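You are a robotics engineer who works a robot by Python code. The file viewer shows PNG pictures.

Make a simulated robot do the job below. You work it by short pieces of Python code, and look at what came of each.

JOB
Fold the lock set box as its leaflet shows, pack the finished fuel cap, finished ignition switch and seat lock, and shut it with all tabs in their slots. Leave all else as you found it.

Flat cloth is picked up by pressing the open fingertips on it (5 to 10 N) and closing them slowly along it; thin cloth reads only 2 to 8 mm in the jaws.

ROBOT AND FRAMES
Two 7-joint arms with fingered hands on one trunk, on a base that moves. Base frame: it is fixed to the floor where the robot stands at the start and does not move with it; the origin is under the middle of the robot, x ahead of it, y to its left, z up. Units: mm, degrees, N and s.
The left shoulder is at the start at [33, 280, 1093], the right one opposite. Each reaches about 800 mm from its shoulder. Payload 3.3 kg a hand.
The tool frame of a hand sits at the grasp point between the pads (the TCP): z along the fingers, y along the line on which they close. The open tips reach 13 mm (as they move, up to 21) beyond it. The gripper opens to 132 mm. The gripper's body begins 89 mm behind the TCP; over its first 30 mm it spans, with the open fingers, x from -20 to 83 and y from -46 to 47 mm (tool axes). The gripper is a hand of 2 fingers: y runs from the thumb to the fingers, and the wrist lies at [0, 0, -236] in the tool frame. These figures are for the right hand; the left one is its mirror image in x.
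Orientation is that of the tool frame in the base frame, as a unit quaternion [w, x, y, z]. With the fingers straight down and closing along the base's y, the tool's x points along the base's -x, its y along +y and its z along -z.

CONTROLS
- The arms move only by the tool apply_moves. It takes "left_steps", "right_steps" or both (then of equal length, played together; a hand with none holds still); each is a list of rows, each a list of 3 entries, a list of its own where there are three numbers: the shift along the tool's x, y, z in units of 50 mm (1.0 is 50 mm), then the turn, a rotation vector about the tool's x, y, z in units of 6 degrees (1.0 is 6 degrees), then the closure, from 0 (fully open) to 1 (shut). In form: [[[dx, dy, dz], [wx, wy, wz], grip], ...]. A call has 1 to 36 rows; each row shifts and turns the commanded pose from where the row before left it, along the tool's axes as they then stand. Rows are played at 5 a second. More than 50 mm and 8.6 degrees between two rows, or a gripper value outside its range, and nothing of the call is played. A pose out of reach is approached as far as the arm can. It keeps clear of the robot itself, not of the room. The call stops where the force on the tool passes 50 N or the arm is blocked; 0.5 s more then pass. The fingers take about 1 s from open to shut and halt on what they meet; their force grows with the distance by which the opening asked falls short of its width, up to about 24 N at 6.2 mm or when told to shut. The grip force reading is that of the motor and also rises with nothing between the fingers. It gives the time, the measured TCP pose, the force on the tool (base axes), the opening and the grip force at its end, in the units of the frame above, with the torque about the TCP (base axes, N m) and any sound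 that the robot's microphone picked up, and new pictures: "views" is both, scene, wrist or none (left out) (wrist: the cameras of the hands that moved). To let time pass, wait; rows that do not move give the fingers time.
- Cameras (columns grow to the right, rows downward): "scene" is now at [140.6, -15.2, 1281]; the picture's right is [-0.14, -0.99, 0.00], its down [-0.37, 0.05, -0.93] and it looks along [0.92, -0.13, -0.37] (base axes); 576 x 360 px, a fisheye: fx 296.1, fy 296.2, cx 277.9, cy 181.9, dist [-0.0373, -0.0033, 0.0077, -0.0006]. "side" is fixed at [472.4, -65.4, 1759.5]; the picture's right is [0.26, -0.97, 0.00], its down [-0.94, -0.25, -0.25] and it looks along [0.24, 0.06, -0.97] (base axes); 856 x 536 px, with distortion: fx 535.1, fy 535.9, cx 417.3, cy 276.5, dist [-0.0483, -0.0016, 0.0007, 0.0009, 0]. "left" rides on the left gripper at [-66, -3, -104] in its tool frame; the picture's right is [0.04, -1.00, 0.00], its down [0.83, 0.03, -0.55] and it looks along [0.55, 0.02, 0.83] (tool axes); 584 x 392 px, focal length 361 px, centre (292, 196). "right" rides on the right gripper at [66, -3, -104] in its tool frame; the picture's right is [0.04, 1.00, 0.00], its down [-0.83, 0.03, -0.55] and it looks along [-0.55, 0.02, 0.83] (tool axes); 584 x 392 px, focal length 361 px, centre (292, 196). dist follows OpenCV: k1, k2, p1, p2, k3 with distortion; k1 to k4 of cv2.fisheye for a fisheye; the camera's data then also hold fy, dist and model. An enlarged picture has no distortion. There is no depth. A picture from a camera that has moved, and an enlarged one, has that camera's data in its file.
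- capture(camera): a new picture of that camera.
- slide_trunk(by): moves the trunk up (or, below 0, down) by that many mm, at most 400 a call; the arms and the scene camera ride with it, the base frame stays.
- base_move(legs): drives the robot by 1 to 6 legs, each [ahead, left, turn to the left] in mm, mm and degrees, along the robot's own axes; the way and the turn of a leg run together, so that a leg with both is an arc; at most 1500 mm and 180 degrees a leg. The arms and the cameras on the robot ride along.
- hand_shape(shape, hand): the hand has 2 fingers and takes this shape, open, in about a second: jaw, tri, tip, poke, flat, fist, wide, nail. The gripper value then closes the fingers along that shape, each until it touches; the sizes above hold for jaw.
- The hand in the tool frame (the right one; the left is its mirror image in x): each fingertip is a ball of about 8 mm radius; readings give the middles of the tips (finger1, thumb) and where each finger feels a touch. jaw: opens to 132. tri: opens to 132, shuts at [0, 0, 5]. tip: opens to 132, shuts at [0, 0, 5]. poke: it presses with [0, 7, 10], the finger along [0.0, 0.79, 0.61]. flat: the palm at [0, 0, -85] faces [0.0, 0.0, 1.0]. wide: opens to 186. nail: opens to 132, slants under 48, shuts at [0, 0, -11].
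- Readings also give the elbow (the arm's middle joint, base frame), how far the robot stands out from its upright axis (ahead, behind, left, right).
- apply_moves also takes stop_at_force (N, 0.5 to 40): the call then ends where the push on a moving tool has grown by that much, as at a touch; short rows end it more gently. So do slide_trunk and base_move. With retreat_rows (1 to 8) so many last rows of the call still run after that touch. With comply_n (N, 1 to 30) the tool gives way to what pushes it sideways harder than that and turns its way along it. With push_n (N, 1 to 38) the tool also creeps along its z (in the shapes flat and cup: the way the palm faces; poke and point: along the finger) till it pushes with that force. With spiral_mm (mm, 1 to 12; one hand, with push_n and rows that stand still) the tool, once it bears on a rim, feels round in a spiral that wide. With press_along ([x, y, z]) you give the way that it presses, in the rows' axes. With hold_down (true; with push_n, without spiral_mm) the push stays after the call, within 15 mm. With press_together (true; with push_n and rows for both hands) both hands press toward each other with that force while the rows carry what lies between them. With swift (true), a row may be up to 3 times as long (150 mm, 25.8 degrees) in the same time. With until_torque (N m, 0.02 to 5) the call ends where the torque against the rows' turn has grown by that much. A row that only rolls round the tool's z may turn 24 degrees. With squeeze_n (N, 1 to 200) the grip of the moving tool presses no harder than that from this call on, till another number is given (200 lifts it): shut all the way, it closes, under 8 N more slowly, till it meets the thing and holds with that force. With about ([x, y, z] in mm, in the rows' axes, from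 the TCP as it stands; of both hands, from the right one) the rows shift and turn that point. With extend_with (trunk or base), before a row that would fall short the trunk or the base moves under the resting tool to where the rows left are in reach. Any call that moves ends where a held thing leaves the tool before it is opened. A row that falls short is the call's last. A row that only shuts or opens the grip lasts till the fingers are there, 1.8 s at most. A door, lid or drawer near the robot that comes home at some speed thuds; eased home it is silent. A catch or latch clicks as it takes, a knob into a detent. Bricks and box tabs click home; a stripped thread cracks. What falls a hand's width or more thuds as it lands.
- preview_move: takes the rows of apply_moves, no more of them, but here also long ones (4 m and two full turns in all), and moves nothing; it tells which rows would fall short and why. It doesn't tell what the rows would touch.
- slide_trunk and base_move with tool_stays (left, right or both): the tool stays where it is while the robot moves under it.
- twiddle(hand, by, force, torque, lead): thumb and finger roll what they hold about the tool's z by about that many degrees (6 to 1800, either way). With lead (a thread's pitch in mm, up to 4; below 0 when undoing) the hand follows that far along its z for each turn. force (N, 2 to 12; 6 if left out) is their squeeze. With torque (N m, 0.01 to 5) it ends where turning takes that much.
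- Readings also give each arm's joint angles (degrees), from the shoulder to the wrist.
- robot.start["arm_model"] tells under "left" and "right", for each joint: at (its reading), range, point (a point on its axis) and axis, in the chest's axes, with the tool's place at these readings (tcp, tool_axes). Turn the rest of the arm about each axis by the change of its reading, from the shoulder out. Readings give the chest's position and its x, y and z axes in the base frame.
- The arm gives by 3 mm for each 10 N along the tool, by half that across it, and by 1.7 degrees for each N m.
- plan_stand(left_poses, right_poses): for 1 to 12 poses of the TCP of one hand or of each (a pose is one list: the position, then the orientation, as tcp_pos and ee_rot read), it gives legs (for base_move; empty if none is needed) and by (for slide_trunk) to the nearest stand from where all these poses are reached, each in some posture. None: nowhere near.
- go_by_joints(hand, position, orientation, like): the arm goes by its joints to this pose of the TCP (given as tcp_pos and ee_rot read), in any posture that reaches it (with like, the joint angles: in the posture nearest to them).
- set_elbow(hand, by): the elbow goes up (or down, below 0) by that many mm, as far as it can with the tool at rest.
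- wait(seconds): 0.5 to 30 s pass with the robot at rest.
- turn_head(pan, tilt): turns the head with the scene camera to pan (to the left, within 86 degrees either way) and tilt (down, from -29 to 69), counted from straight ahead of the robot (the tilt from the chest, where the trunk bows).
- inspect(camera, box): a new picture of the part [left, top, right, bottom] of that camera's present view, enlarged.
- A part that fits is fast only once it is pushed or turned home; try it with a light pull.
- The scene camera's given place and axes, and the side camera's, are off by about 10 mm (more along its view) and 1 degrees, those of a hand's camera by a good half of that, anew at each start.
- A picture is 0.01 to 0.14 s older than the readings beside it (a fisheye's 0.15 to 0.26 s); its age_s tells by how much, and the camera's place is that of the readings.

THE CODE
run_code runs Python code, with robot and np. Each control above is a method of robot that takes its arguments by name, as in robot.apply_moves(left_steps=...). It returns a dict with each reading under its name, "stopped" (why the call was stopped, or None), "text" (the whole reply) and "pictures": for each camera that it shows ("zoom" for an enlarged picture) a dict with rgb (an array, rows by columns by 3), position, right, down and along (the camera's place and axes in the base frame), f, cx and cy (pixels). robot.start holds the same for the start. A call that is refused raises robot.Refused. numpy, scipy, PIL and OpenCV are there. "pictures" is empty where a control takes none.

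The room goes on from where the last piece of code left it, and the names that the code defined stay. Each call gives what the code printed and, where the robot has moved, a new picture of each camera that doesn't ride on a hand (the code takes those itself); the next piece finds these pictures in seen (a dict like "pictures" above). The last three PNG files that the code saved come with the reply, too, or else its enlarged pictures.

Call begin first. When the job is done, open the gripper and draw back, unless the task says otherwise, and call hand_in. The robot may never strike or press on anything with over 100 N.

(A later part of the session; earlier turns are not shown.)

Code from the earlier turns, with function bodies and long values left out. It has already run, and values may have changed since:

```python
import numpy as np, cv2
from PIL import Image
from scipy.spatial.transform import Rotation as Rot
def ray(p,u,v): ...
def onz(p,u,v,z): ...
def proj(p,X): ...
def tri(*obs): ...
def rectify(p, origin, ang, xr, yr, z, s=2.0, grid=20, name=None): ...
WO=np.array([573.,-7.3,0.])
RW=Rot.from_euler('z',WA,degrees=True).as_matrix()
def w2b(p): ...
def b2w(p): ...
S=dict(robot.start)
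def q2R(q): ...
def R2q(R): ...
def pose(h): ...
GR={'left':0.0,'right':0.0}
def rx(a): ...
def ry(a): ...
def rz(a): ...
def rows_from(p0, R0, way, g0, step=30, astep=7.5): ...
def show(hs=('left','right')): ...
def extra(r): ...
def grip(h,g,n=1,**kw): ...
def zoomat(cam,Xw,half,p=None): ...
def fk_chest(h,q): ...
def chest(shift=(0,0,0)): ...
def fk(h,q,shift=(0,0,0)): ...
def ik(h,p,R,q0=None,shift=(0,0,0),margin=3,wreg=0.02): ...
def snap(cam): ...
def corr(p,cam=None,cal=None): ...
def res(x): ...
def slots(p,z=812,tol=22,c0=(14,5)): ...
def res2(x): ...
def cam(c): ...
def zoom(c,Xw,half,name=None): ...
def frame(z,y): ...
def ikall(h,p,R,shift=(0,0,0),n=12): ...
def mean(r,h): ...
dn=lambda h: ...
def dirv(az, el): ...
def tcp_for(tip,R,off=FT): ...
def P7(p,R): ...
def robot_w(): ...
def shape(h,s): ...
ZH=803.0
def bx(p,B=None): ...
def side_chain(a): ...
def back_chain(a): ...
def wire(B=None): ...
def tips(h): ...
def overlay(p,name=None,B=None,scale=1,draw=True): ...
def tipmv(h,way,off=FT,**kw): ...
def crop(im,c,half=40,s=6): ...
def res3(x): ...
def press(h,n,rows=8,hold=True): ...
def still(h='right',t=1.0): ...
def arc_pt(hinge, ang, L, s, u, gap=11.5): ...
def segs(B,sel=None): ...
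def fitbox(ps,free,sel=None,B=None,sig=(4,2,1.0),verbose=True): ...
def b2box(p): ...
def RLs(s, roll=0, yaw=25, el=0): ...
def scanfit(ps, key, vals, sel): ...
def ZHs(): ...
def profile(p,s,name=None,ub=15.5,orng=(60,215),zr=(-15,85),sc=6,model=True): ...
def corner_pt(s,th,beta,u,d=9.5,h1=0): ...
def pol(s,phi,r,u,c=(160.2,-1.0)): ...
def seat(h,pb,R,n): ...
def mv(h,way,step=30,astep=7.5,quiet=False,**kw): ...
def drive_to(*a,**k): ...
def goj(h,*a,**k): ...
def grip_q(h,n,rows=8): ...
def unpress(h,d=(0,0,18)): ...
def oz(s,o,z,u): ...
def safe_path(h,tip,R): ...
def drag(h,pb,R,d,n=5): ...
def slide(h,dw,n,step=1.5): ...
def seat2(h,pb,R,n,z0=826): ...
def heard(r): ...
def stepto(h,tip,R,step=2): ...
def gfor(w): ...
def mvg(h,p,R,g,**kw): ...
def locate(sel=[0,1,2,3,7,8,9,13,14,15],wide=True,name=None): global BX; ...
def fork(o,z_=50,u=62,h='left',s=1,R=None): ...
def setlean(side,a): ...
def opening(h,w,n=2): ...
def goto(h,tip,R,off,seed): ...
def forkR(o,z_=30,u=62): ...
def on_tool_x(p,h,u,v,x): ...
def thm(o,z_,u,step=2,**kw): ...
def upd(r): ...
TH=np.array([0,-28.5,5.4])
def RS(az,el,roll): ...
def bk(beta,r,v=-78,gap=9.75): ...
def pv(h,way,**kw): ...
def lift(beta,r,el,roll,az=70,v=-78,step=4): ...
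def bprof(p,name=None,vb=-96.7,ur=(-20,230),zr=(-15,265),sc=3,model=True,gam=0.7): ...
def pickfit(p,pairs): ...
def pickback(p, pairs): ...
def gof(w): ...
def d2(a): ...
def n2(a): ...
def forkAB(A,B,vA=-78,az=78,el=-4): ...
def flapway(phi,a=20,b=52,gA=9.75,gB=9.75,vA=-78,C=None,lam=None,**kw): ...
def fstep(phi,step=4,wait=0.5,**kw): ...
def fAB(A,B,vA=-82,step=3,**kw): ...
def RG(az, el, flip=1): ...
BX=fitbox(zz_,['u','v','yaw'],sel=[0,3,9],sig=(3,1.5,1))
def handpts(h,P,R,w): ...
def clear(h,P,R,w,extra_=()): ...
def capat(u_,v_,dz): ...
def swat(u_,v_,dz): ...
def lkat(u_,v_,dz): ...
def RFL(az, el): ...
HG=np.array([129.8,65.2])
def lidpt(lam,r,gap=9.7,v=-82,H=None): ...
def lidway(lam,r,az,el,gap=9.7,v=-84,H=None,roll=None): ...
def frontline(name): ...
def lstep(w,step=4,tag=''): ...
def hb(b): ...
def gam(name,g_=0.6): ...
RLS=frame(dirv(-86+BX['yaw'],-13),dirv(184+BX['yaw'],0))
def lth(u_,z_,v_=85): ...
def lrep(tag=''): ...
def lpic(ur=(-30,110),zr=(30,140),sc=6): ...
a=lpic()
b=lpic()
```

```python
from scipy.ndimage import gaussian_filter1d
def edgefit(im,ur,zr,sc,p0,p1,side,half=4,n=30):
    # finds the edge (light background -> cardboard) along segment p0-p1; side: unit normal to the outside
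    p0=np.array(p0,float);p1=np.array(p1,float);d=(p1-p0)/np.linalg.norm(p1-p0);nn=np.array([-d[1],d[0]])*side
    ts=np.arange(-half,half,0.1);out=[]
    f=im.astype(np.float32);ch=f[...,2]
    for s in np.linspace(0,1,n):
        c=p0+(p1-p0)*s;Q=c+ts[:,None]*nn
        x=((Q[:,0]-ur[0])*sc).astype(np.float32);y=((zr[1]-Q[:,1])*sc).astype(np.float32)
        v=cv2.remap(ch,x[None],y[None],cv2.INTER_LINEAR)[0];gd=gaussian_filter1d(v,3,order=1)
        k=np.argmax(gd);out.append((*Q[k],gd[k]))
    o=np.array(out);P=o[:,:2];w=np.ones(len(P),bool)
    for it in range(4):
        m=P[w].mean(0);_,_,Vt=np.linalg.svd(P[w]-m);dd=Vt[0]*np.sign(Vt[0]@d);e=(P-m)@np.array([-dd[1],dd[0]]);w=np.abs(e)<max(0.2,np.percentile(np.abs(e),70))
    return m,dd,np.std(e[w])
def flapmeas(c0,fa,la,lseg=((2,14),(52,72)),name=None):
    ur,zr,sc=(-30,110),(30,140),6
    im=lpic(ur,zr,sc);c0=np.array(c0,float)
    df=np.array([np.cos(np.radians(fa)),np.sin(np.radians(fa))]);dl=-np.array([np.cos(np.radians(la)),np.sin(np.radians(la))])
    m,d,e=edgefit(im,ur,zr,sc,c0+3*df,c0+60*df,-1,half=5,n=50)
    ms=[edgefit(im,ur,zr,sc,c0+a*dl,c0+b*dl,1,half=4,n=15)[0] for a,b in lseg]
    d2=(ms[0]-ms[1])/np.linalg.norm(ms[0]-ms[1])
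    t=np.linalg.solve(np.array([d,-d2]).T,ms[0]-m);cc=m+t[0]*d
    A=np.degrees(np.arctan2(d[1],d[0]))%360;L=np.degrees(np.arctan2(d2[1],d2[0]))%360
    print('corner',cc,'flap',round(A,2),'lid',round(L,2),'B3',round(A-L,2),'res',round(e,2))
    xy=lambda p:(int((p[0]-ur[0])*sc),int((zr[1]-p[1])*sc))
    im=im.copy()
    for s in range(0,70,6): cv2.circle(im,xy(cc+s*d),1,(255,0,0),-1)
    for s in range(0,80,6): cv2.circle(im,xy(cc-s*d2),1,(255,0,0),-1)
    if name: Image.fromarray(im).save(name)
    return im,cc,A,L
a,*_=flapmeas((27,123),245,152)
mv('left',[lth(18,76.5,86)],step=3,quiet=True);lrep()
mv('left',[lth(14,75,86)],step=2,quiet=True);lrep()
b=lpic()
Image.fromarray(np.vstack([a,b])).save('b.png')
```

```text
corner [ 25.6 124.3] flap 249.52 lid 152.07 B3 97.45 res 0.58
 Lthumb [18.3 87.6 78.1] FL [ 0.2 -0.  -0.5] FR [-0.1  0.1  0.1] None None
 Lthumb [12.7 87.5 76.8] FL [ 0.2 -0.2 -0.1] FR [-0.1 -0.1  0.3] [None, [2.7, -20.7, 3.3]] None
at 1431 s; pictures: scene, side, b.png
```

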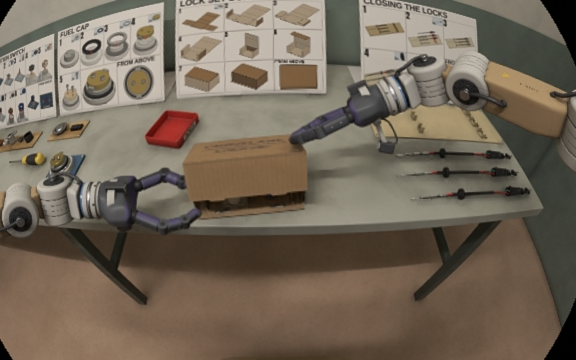

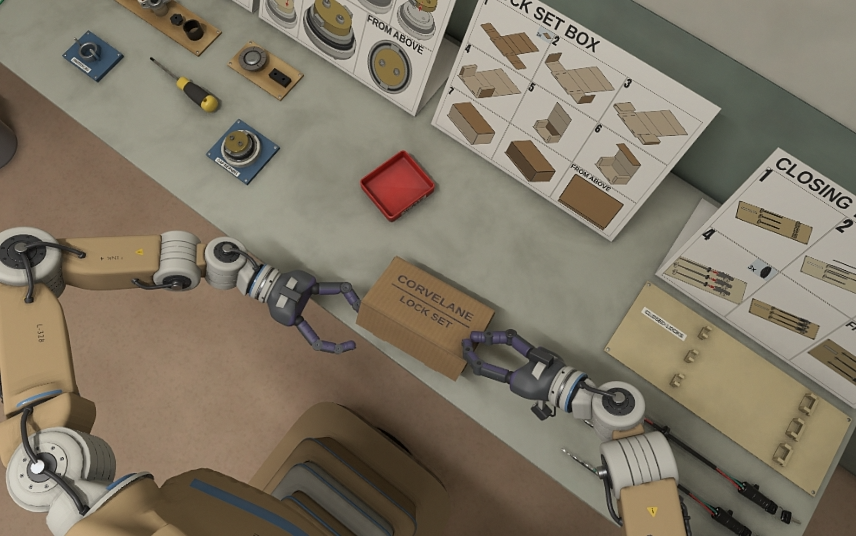

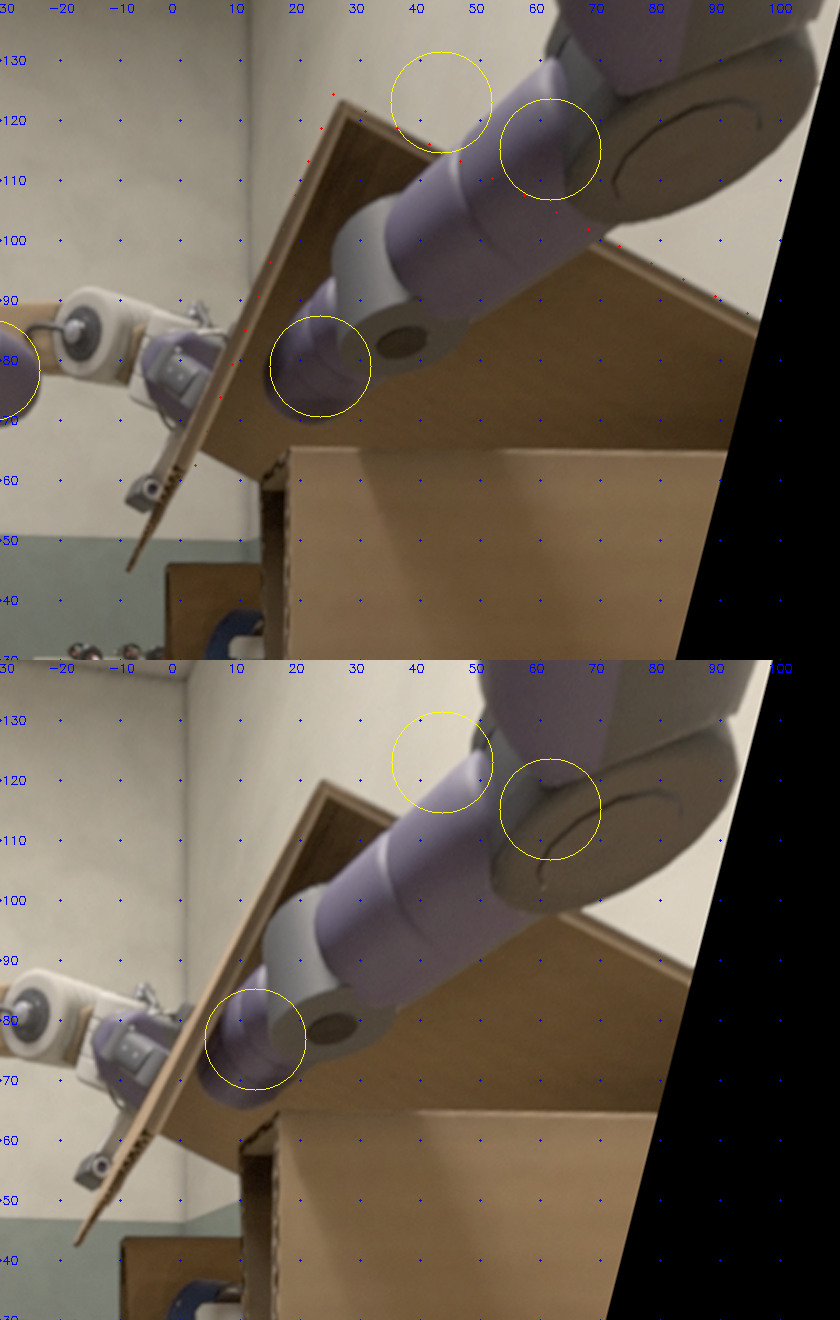

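```python
mv('left',[lth(23,79,86)],step=3,quiet=True);lrep()
upd(robot.wait(seconds=1))
z=zoom('left',bx([12,96.7,ZH+90]),70)
a=bprof(z,None,vb=96.7,ur=(-20,60),zr=(50,130),sc=10,model=False)
b=lpic()
Image.fromarray(a).save('a.png');Image.fromarray(b).save('b.png')
```

```text
Lthumb [22.1 87.7 79. ] FL [ 0.  -0.2  0.1] FR [ 0.3 -0.1  0.1] None None
at 1434 s; pictures: scene, side, a.png, b.png
```

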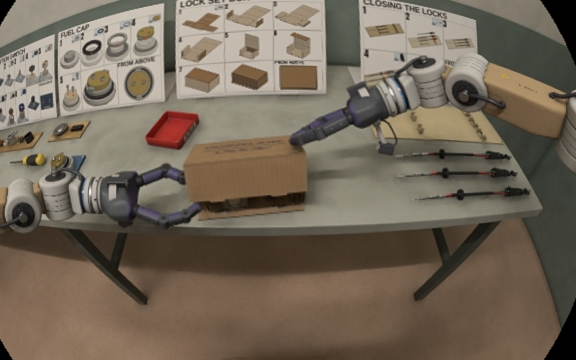

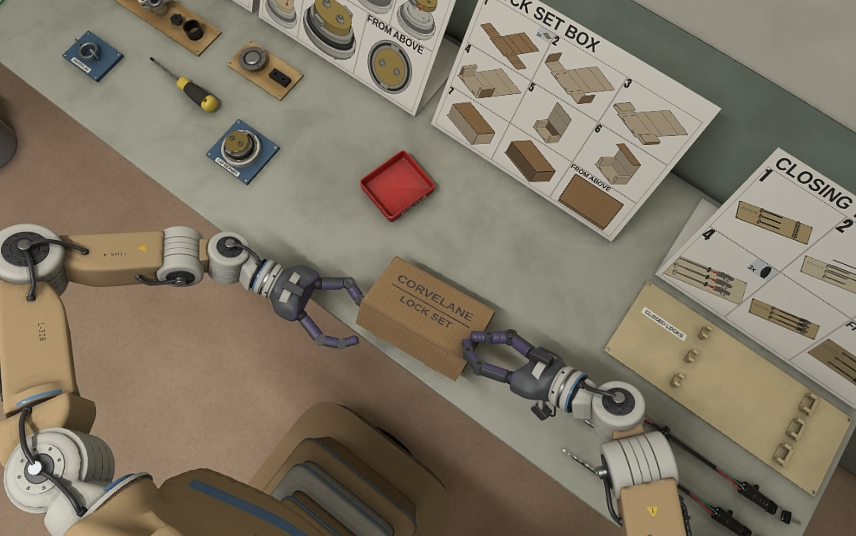

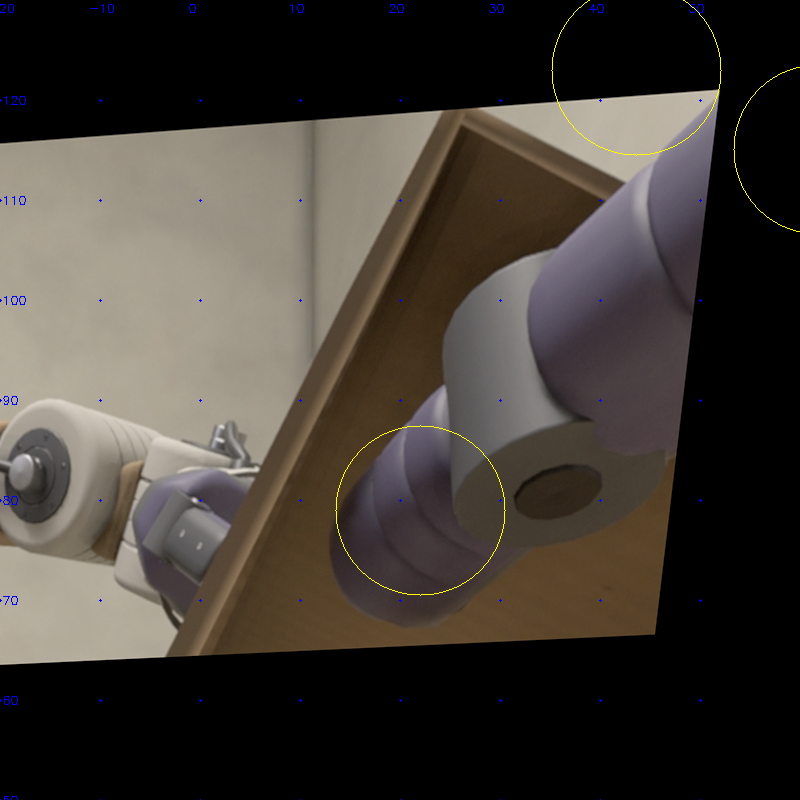

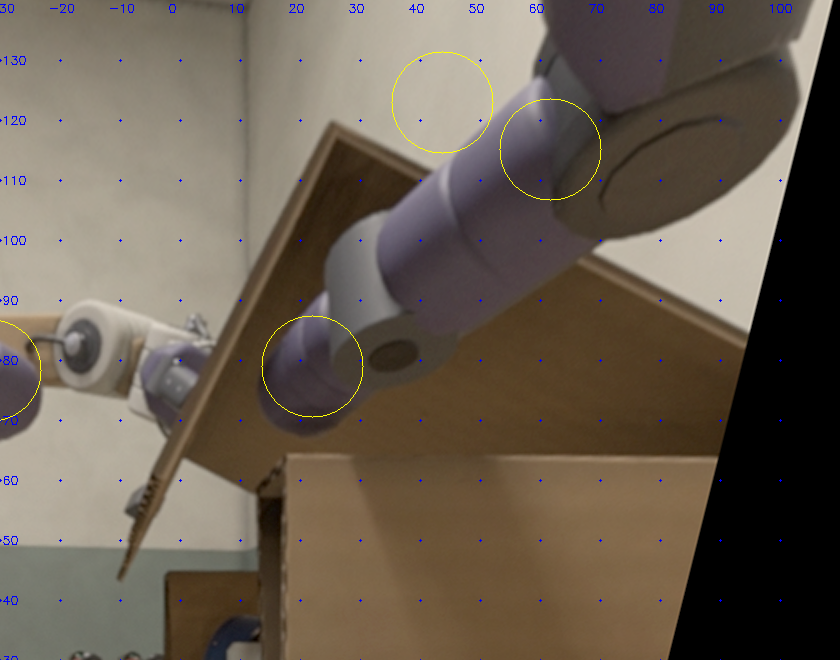

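```python
mv('left',[lth(24,80,100),lth(24,80,130)],step=8,quiet=True);lrep()
print(pv('left',[lth(34,79,165)]))
mv('left',[lth(34,79,165)],step=12,quiet=True);lrep()
p=cam('left');print(b2box((p['position']-WO)@RW)-[0,0,ZH])
bprof(p,'b.png',vb=96.7,ur=(-30,140),zr=(-10,140),sc=5,model=False)
Image.fromarray(p['rgb']).save('left.png')
```

```text
Lthumb [ 22.3 130.9  81.6] FL [-0.2 -0.2  0.1] FR [ 0.7  0.1 -0.1] None None
2 every row is in reach
True
 Lthumb [ 34.1 166.1  78.7] FL [ 0.2 -0.1 -0.4] FR [-0.3  0.5 -0.2] None None
[ -0.5 284.8  35.5]
at 1438 s; pictures: scene, side, b.png, left.png
```

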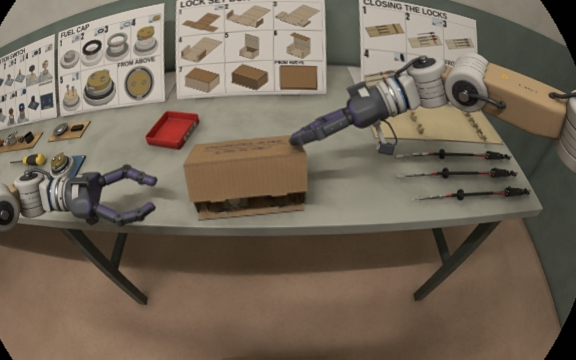

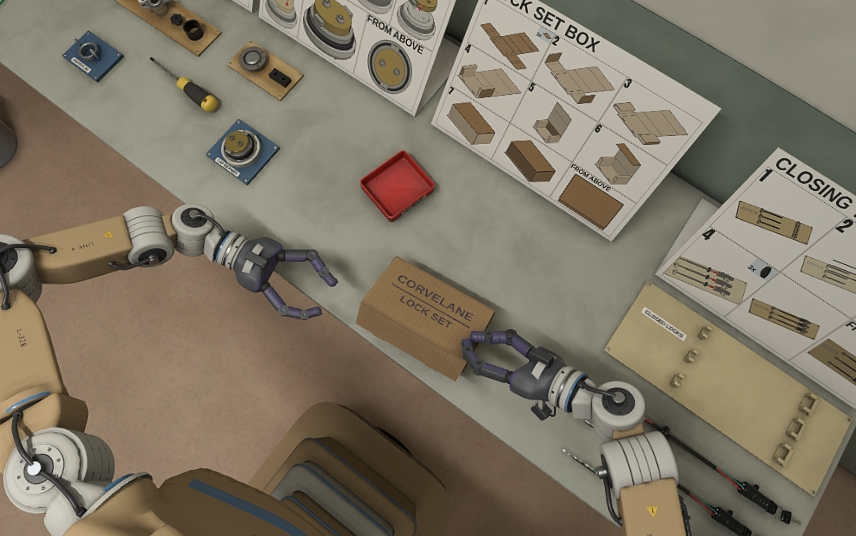

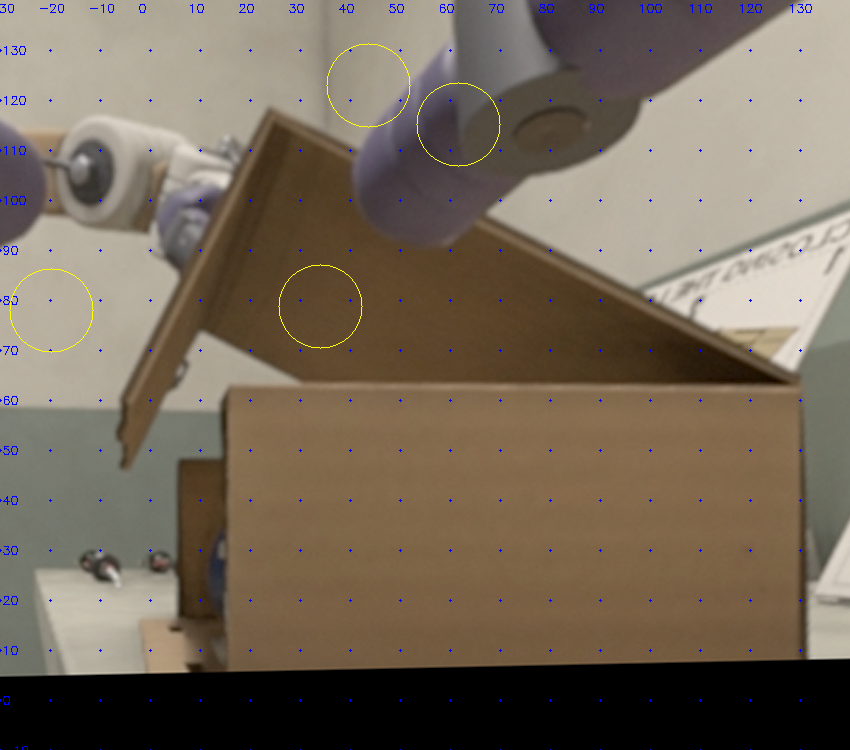

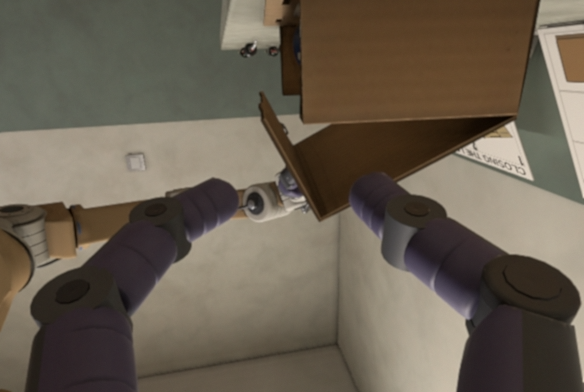

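```python
ax=rz(BX['yaw'])@np.array([1.,0,0])
RLS2=Rot.from_rotvec(ax*np.radians(10)).as_matrix()@RLS
print(RLS2[:,2])
w=(tcp_for(bx([42,160,ZH+66]),RLS2,TH),RLS2,GR['left'])
if pv('left',[w]): mv('left',[w],step=8,astep=3,quiet=True)
lrep()
p=cam('left');print(b2box((p['position']-WO)@RW)-[0,0,ZH])
for lam,el in [(155,-30),(162,-32),(168,-33),(173,-34)]:
    lstep(lidway(lam,97,86,el),tag=lam)
bprof(cam('left'),'b.png',vb=96.7,ur=(-30,140),zr=(-10,100),sc=5,model=False)
z=zoom('left',bx([12,50,ZH+6]),28,'z.png')
```

```text
[ 0.2 -0.9 -0.4]
2 every row is in reach
 Lthumb [ 40.3 161.6  64.8] FL [-0.2 -0.2 -0.3] FR [-0.1  0.4 -0.3] None None
[  7.4 286.9  42.5]
155 [ 47.1 -85.4 115.5] F [-0.3 -0.2  0.1] M2 0.01 L [-13.5 157.5 866.5] [ 0.1  0.1 -0.1] None
162 [ 40.7 -84.8 104.5] F [-0.2 -0.2  0.1] M2 0.0 L [-13.5 157.5 866.5] [-0.2 -0.3 -0. ] None
168 [ 38.4 -84.2  95. ] F [0.9 0.3 0.5] M2 -0.07 L [-13.5 157.5 866.5] [-0.   0.2 -0.2] [[5.1, 9.0, 15.3], None]
173 [ 33.5 -84.2  86.1] F [0.1 0.4 1.4] M2 -0.14 L [-13.6 157.5 866.5] [-0.2 -0.3 -0.1] [[4.9, 9.4, 14.9], [5.5, -11.7, 13.9]]
at 1445 s; pictures: scene, side, b.png, z.png
```

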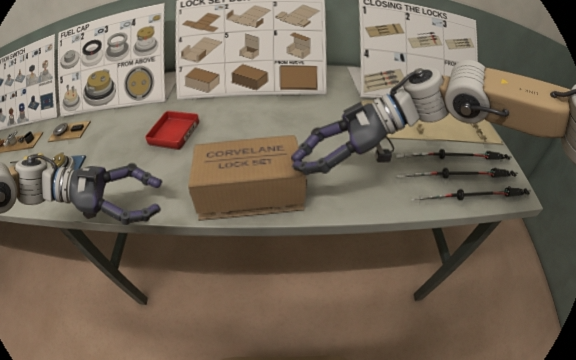

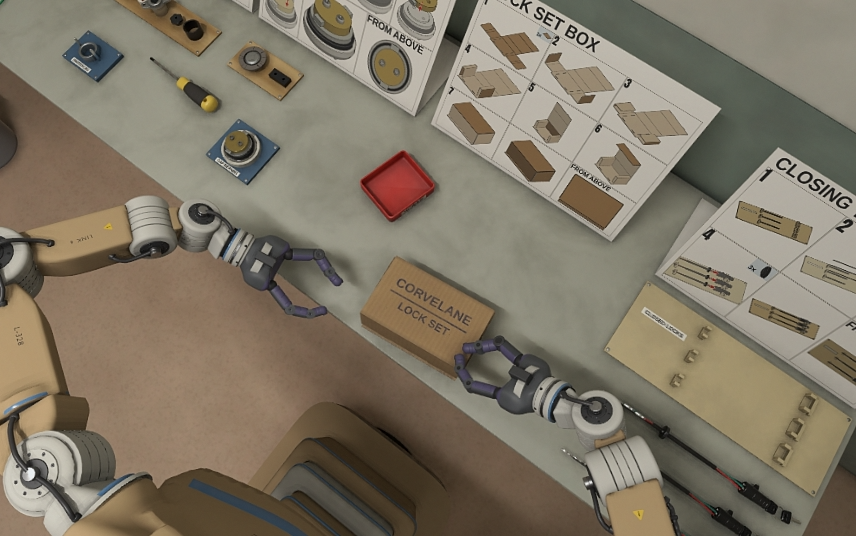

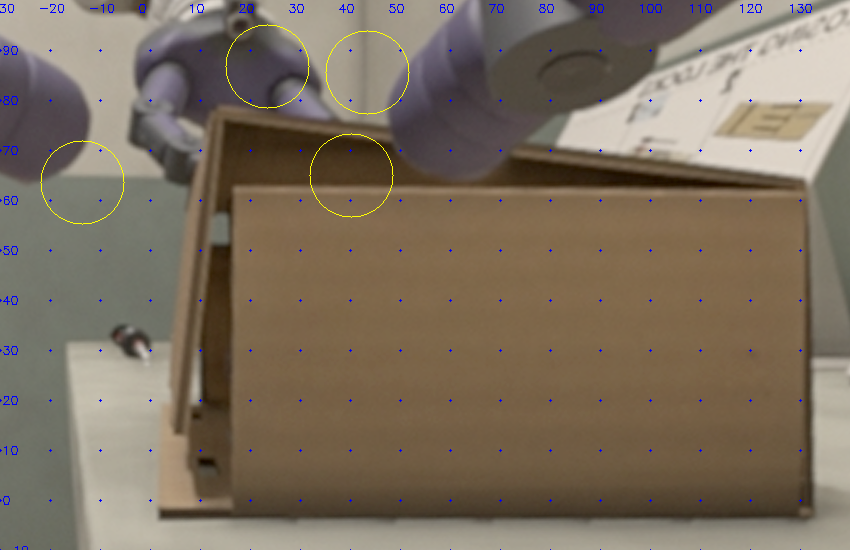

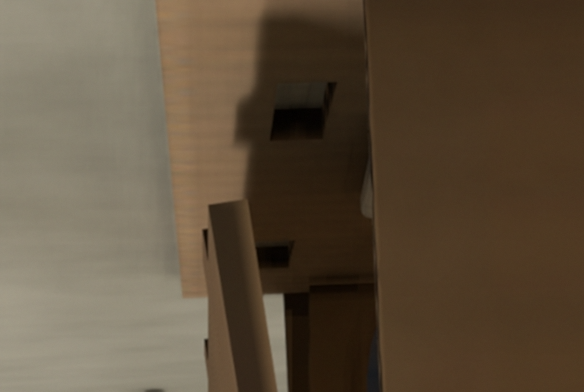

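```python
for lam,el in [(175.5,-34),(177,-34)]:
    lstep(lidway(lam,97,86,el),tag=lam)
z=zoom('left',bx([12,50,ZH+6]),24)
Image.fromarray(gam(z['rgb'][::-1,:].copy(),0.6) if gam.__code__.co_argcount>1 else gam(z['rgb'][::-1,:].copy())).save('z.png')
bprof(z,'b.png',vb=64,ur=(-5,30),zr=(-8,20),sc=24,model=False,gam=0.55)
bprof(cam('left'),'a.png',vb=96.7,ur=(-30,140),zr=(-10,100),sc=5,model=False)
```

```text
175.5 [ 33.1 -86.   82.9] F [0.1 0.  1.1] M2 -0.11 L [-13.5 157.5 866.5] [0.  0.1 0. ] [None, [5.4, -13.5, 14.3]]
177 [ 32.5 -85.5  81.2] F [ 0.6 -0.2  1.3] M2 -0.14 L [-13.6 157.5 866.5] [-0.1  0.   0.1] [None, [4.5, -12.2, 14.9]]
Traceback (most recent call last):
  File "code214", line 4, in <module>
    Image.fromarray(gam(z['rgb'][::-1,:].copy(),0.6) if gam.__code__.co_argcount>1 else gam(z['rgb'][::-1,:].copy())).save('z.png')
                    ~~~^^^^^^^^^^^^^^^^^^^^^^^^^^^^^
  File "code201", line 2, in gam
    a=np.array(Image.open(name)).astype(float);Image.fromarray((255*(a/255)**g_).astype(np.uint8)).save(name)
               ~~~~~~~~~~^^^^^^
AttributeError: 'numpy.ndarray' object has no attribute 'read'. Did you mean: 'real'?
at 1448 s; pictures: scene, side, 1845_zoom.png
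```

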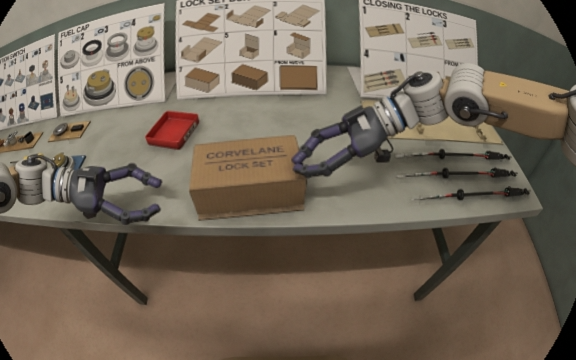

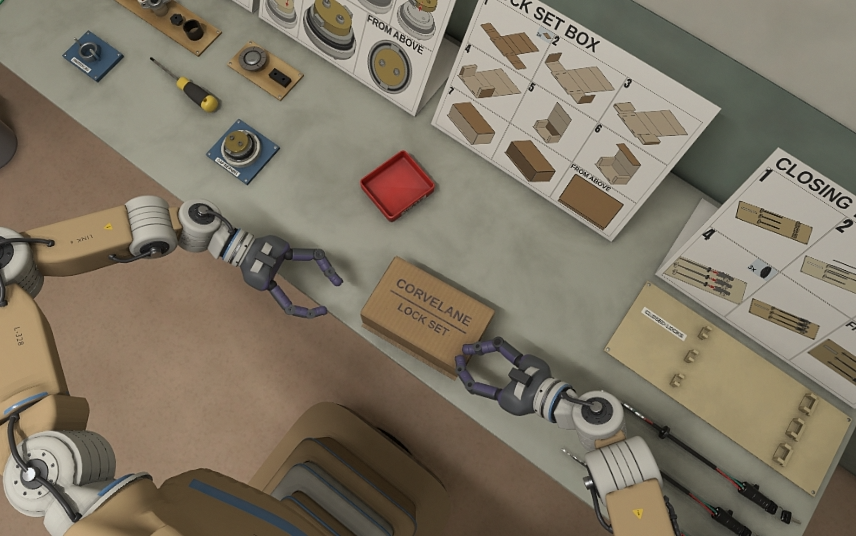

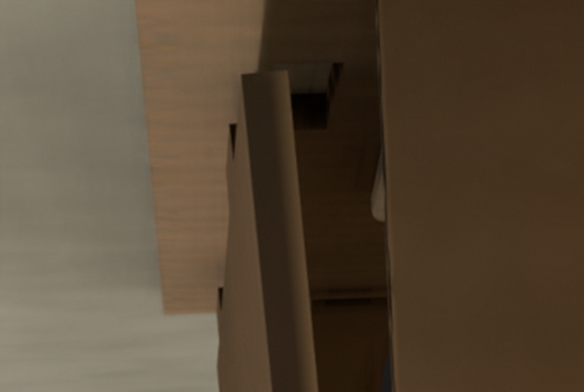

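```python
def tabview():
    z=zoom('left',bx([12,60,ZH+6]),30)
    a=bprof(z,None,vb=96.7,ur=(-5,25),zr=(-6,20),sc=20,model=False,gam=0.55)
    b=bprof(z,None,vb=64,ur=(-5,25),zr=(-6,20),sc=20,model=False,gam=0.55)
    Image.fromarray(np.hstack([a,b])).save('b.png')
    bprof(cam('left'),'a.png',vb=96.7,ur=(-30,140),zr=(-10,100),sc=5,model=False)
tabview()
zoom('scene',bx([15,0,825]),55,'z.png');gam('z.png',0.7)
```

```text
at 1448 s; pictures: b.png, a.png, z.png
```

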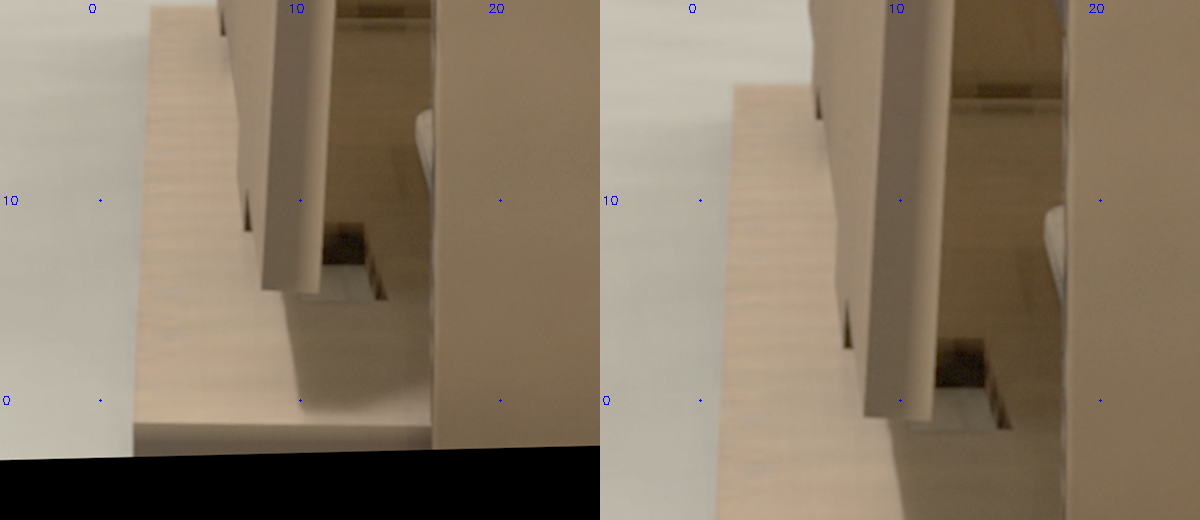

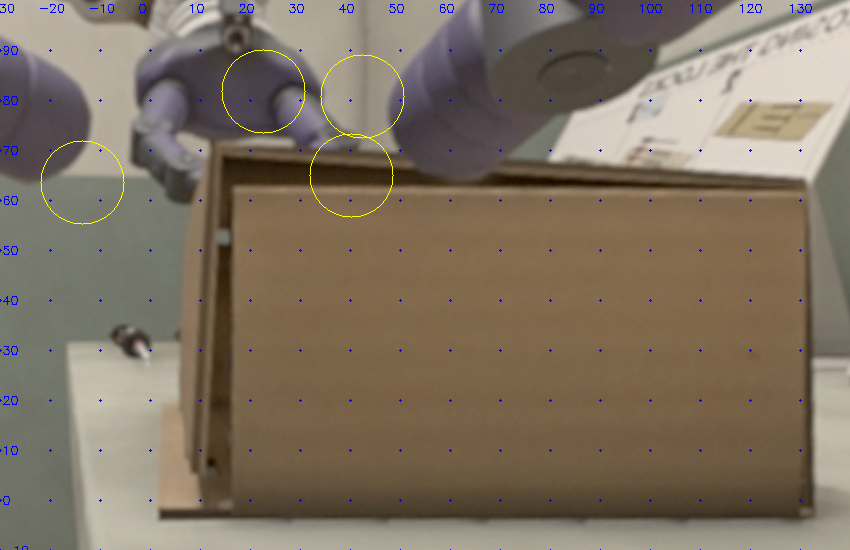

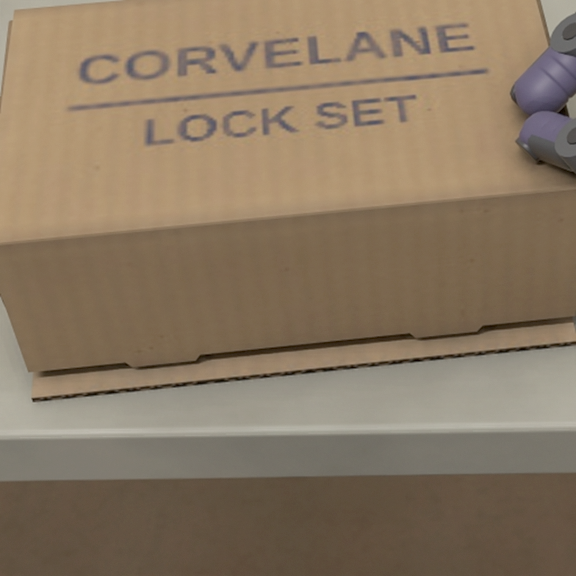

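```python
RLS3=rz(20)@Rot.from_rotvec(ax*np.radians(26)).as_matrix()@RLS
print(RLS3[:,2],RLS3[:,1])
F1=np.array([0,52.,5])
def lfi(u_,v_,z_,g_=None): return (tcp_for(bx([u_,v_,ZH+z_]),RLS3,F1),RLS3,GR['left'] if g_ is None else g_)
w=[lfi(-18,140,55,gof(90)),lfi(-14,120,35,gof(90)),lfi(-12,86,28,gof(90)),lfi(3,86,28,gof(90))]
print(pv('left',w))
for ww in w:
    p_,R_,_=ww
    for nm,o in [('cam',[-66,-3,-104]),('body',[-83,0,-89]),('body2',[-83,0,-119]),('thumb',[0,-53,5]),('wrist',[0,0,-236])]:
        print(nm,b2box(p_+R_@np.array(o))-[0,0,ZH],end=' ')
    print()
```

```text
[ 0.4 -0.7 -0.6] [-0.9 -0.5 -0. ]
8 every row is in reach
True
cam [-18.6 277.5  73.9] body [-20.4 275.7  51.1] body2 [-30.2 296.8  70. ] thumb [ 78.2 182.   58.2] wrist [-49.6 330.7 208. ] 
cam [-14.6 257.5  53.9] body [-16.4 255.7  31.1] body2 [-26.2 276.8  50. ] thumb [ 82.2 162.   38.2] wrist [-45.6 310.7 188. ] 
cam [-12.6 223.5  46.9] body [-14.4 221.7  24.1] body2 [-24.2 242.8  43. ] thumb [ 84.2 128.   31.2] wrist [-43.6 276.7 181. ] 
cam [  2.4 223.5  46.9] body [  0.6 221.7  24.1] body2 [ -9.2 242.8  43. ] thumb [ 99.2 128.   31.2] wrist [-28.6 276.7 181. ]
at 1448 s; pictures: scene, side
```

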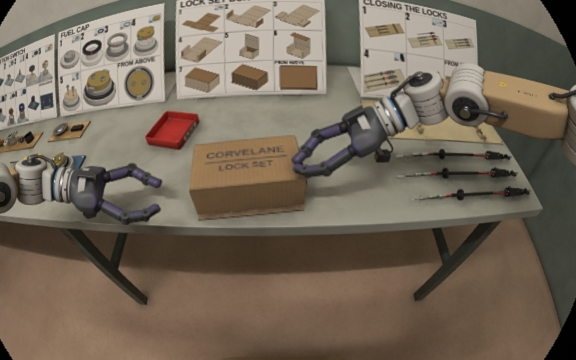

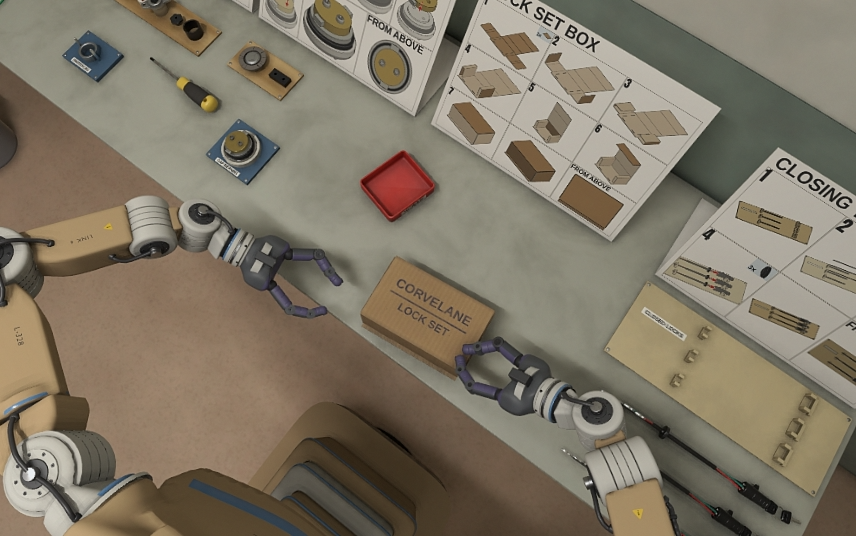

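```python
mv('left',w[:2],step=10,astep=4,quiet=True);lrep()
mv('left',[lfi(-13,100,31),lfi(-10,85,30)],step=7,quiet=True);lrep()
print([b2box(t)-[0,0,ZH] for t in tips('left')],S['left_tips'] if 'left_tips' in S else '')
p=cam('left');print(b2box((p['position']-WO)@RW)-[0,0,ZH])
Image.fromarray(p['rgb']).save('left.png')
tabview()
```

```text
Lthumb [ 85.7 160.   37.2] FL [ 0.2 -0.2 -0.2] FR [0.  0.1 0.5] None [None, [4.9, -11.8, 14.2]]
 Lthumb [ 87.5 127.7  32.9] FL [-0.2  0.1  0.2] FR [-0.2 -0.5  0.7] None [None, [5.2, -12.0, 14.1]]
[array([-12.6,  85. ,  29.9]), array([ 87.5, 127.7,  32.9])] 
[-13.1 224.4  47.2]
at 1453 s; pictures: scene, side, left.png, b.png, a.png
```

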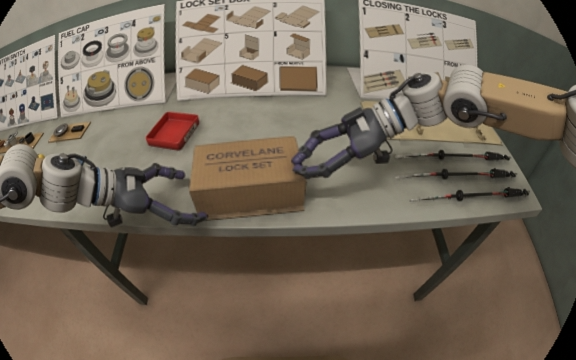

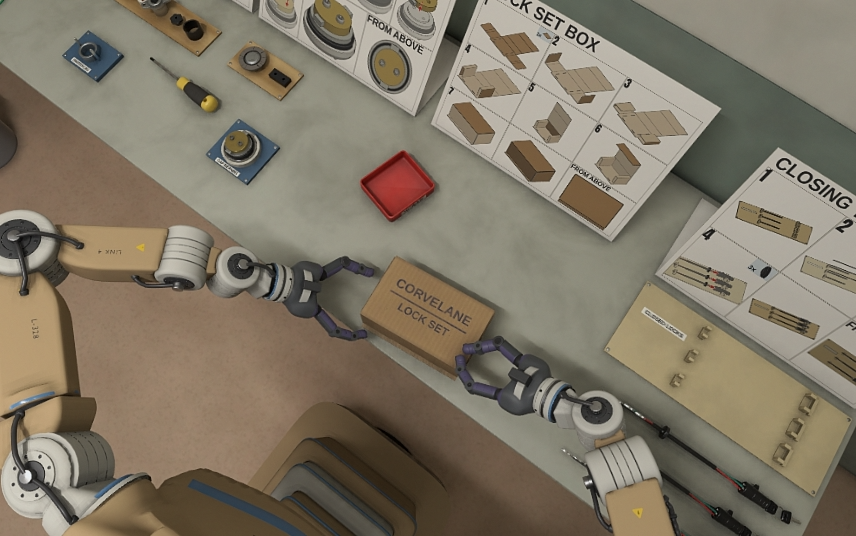

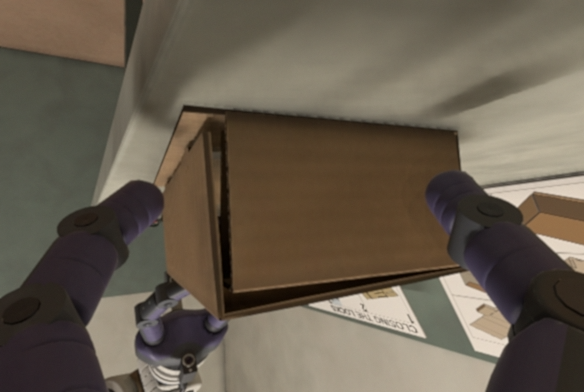

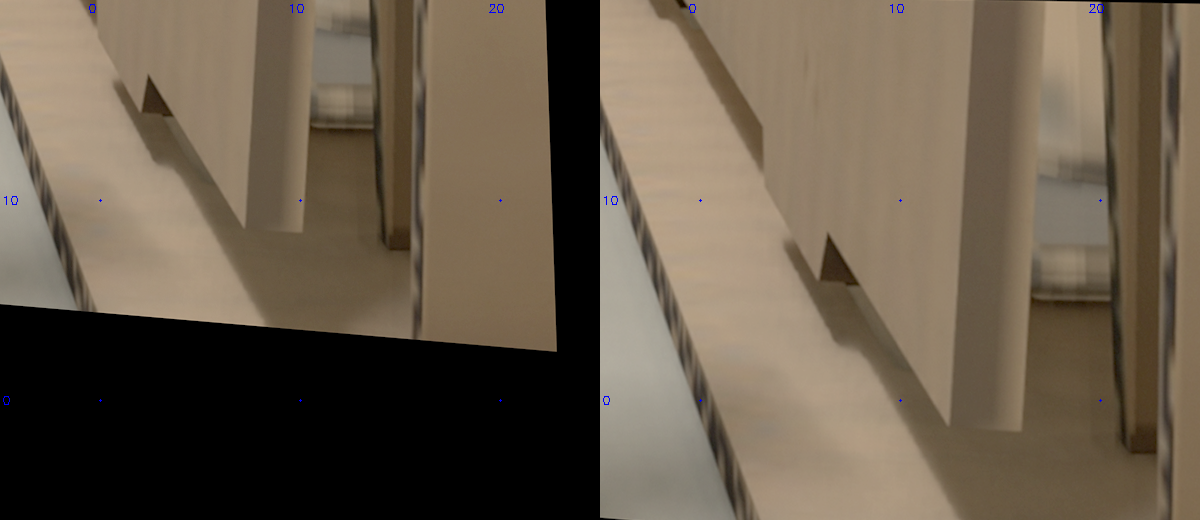

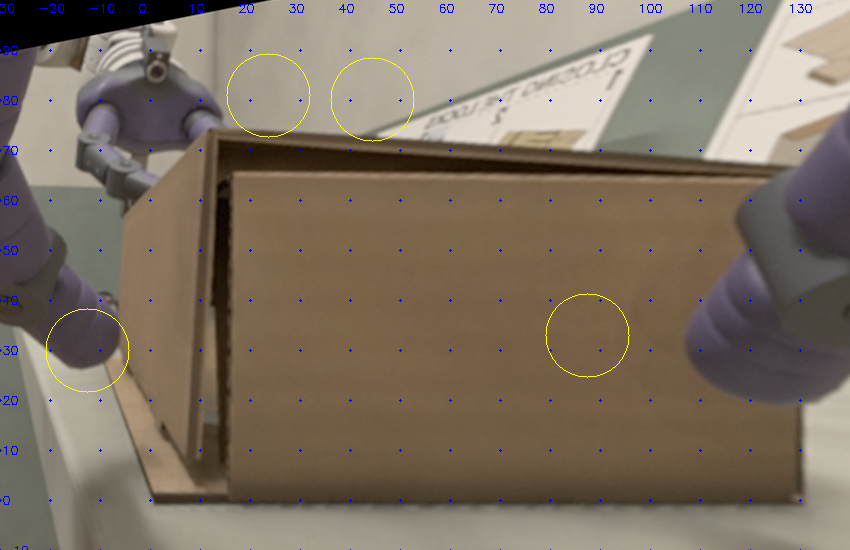

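```python
def tabview():
    z=zoom('left',bx([10,85,ZH+12]),45)
    a=bprof(z,None,vb=96.7,ur=(-5,25),zr=(-3,25),sc=24,model=False,gam=0.55)
    Image.fromarray(a).save('b.png')
    bprof(cam('left'),'a.png',vb=96.7,ur=(-30,140),zr=(-10,100),sc=5,model=False)
def lrep(tag=''):
    r2=upd(robot.wait(seconds=0.5))
    print(tag,'Lfinger',b2box(tips('left')[0])-[0,0,ZH],'FL',rz(-BX['yaw'])@mean(r2,'left'),'FR',rz(-BX['yaw'])@mean(r2,'right'),r2.get('left_touch'),r2.get('right_touch'))
lstep(lidway(178.3,97,86,-34),tag=178.3)
mv('left',[lfi(-2,85,30)],step=2.5,quiet=True);lrep()
tabview()
```

```text
178.3 [ 34.  -85.4  77. ] F [0.  0.9 1.6] M2 -0.16 L [-12.5  85.2 833. ] [ 0.3 -0.3 -0. ] [None, [5.2, -12.3, 13.5]]
 Lfinger [-3.8 84.5 30. ] FL [-0.2  0.2  0.2] FR [-0.4  0.6  2. ] None [None, [5.1, -12.0, 15.6]]
at 1456 s; pictures: scene, side, b.png, a.png
```

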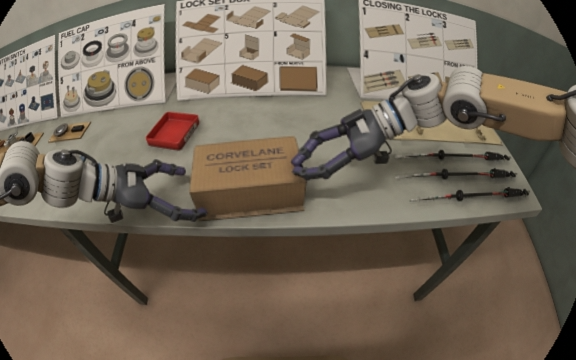

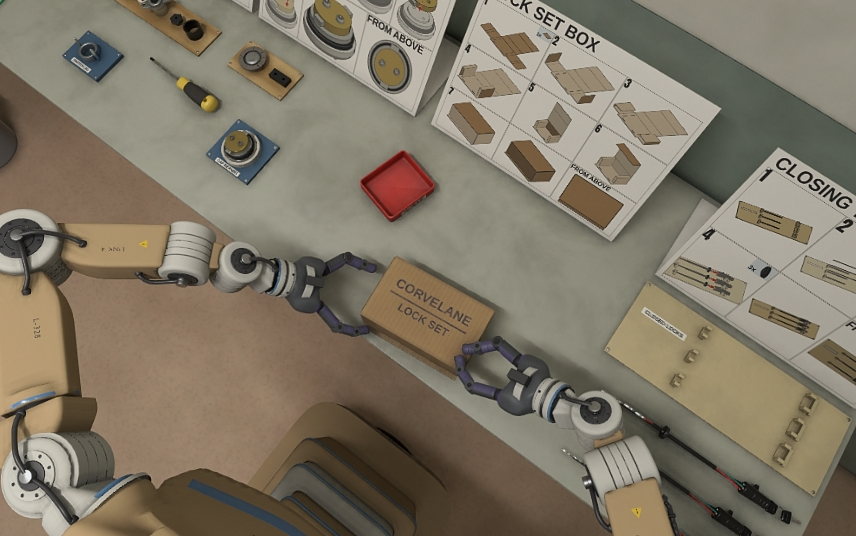

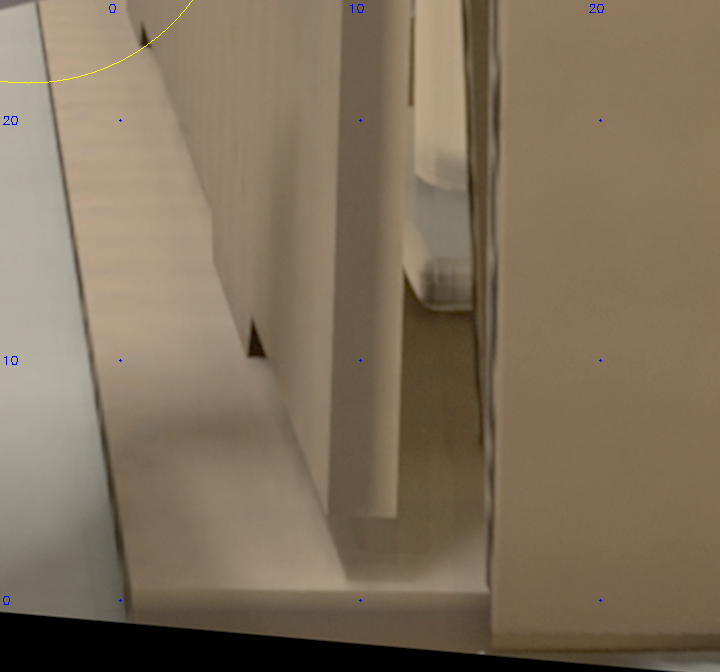

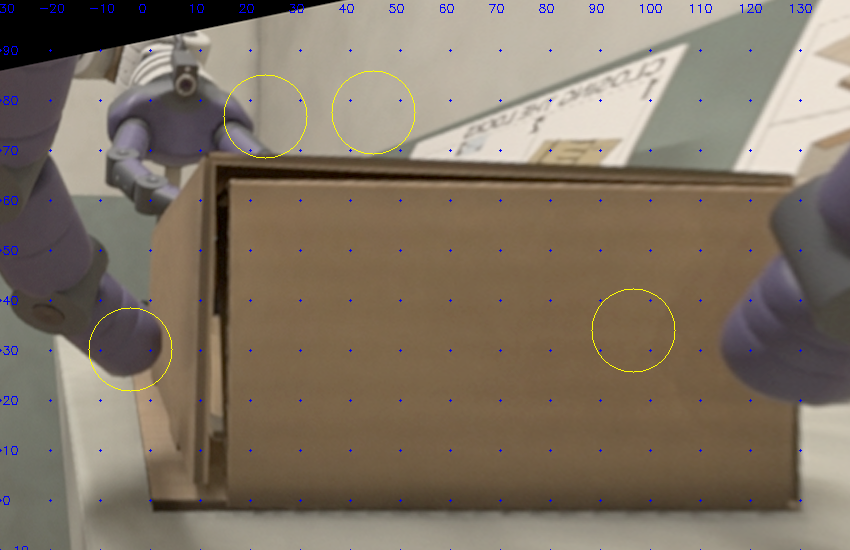

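```python
ims=[]
def gapim():
    z=zoom('left',bx([10,85,ZH+12]),45)
    return bprof(z,None,vb=96.7,ur=(-2,22),zr=(-3,25),sc=16,model=False,gam=0.55)
for u_ in (0.5,2,3.2):
    mv('left',[lfi(u_,85,30)],step=1,quiet=True);lrep(u_);ims.append(gapim())
Image.fromarray(np.hstack(ims)).save('b.png')
```

```text
0.5 Lfinger [-3.3 84.6 30.1] FL [-0.3 -0.1 -0.1] FR [-0.7  0.3  1.7] None [None, [5.5, -12.4, 15.4]]
2 Lfinger [-0.4 84.7 29.3] FL [ 0.1  0.  -0.3] FR [-0.5  0.   1.9] None [None, [5.1, -11.1, 14.6]]
3.2 Lfinger [ 1.9 84.7 28.9] FL [ 0.1 -0.1 -0.2] FR [ 0.4 -0.2  2.1] None [None, [5.0, -11.5, 14.5]]
at 1459 s; pictures: scene, side, b.png
```

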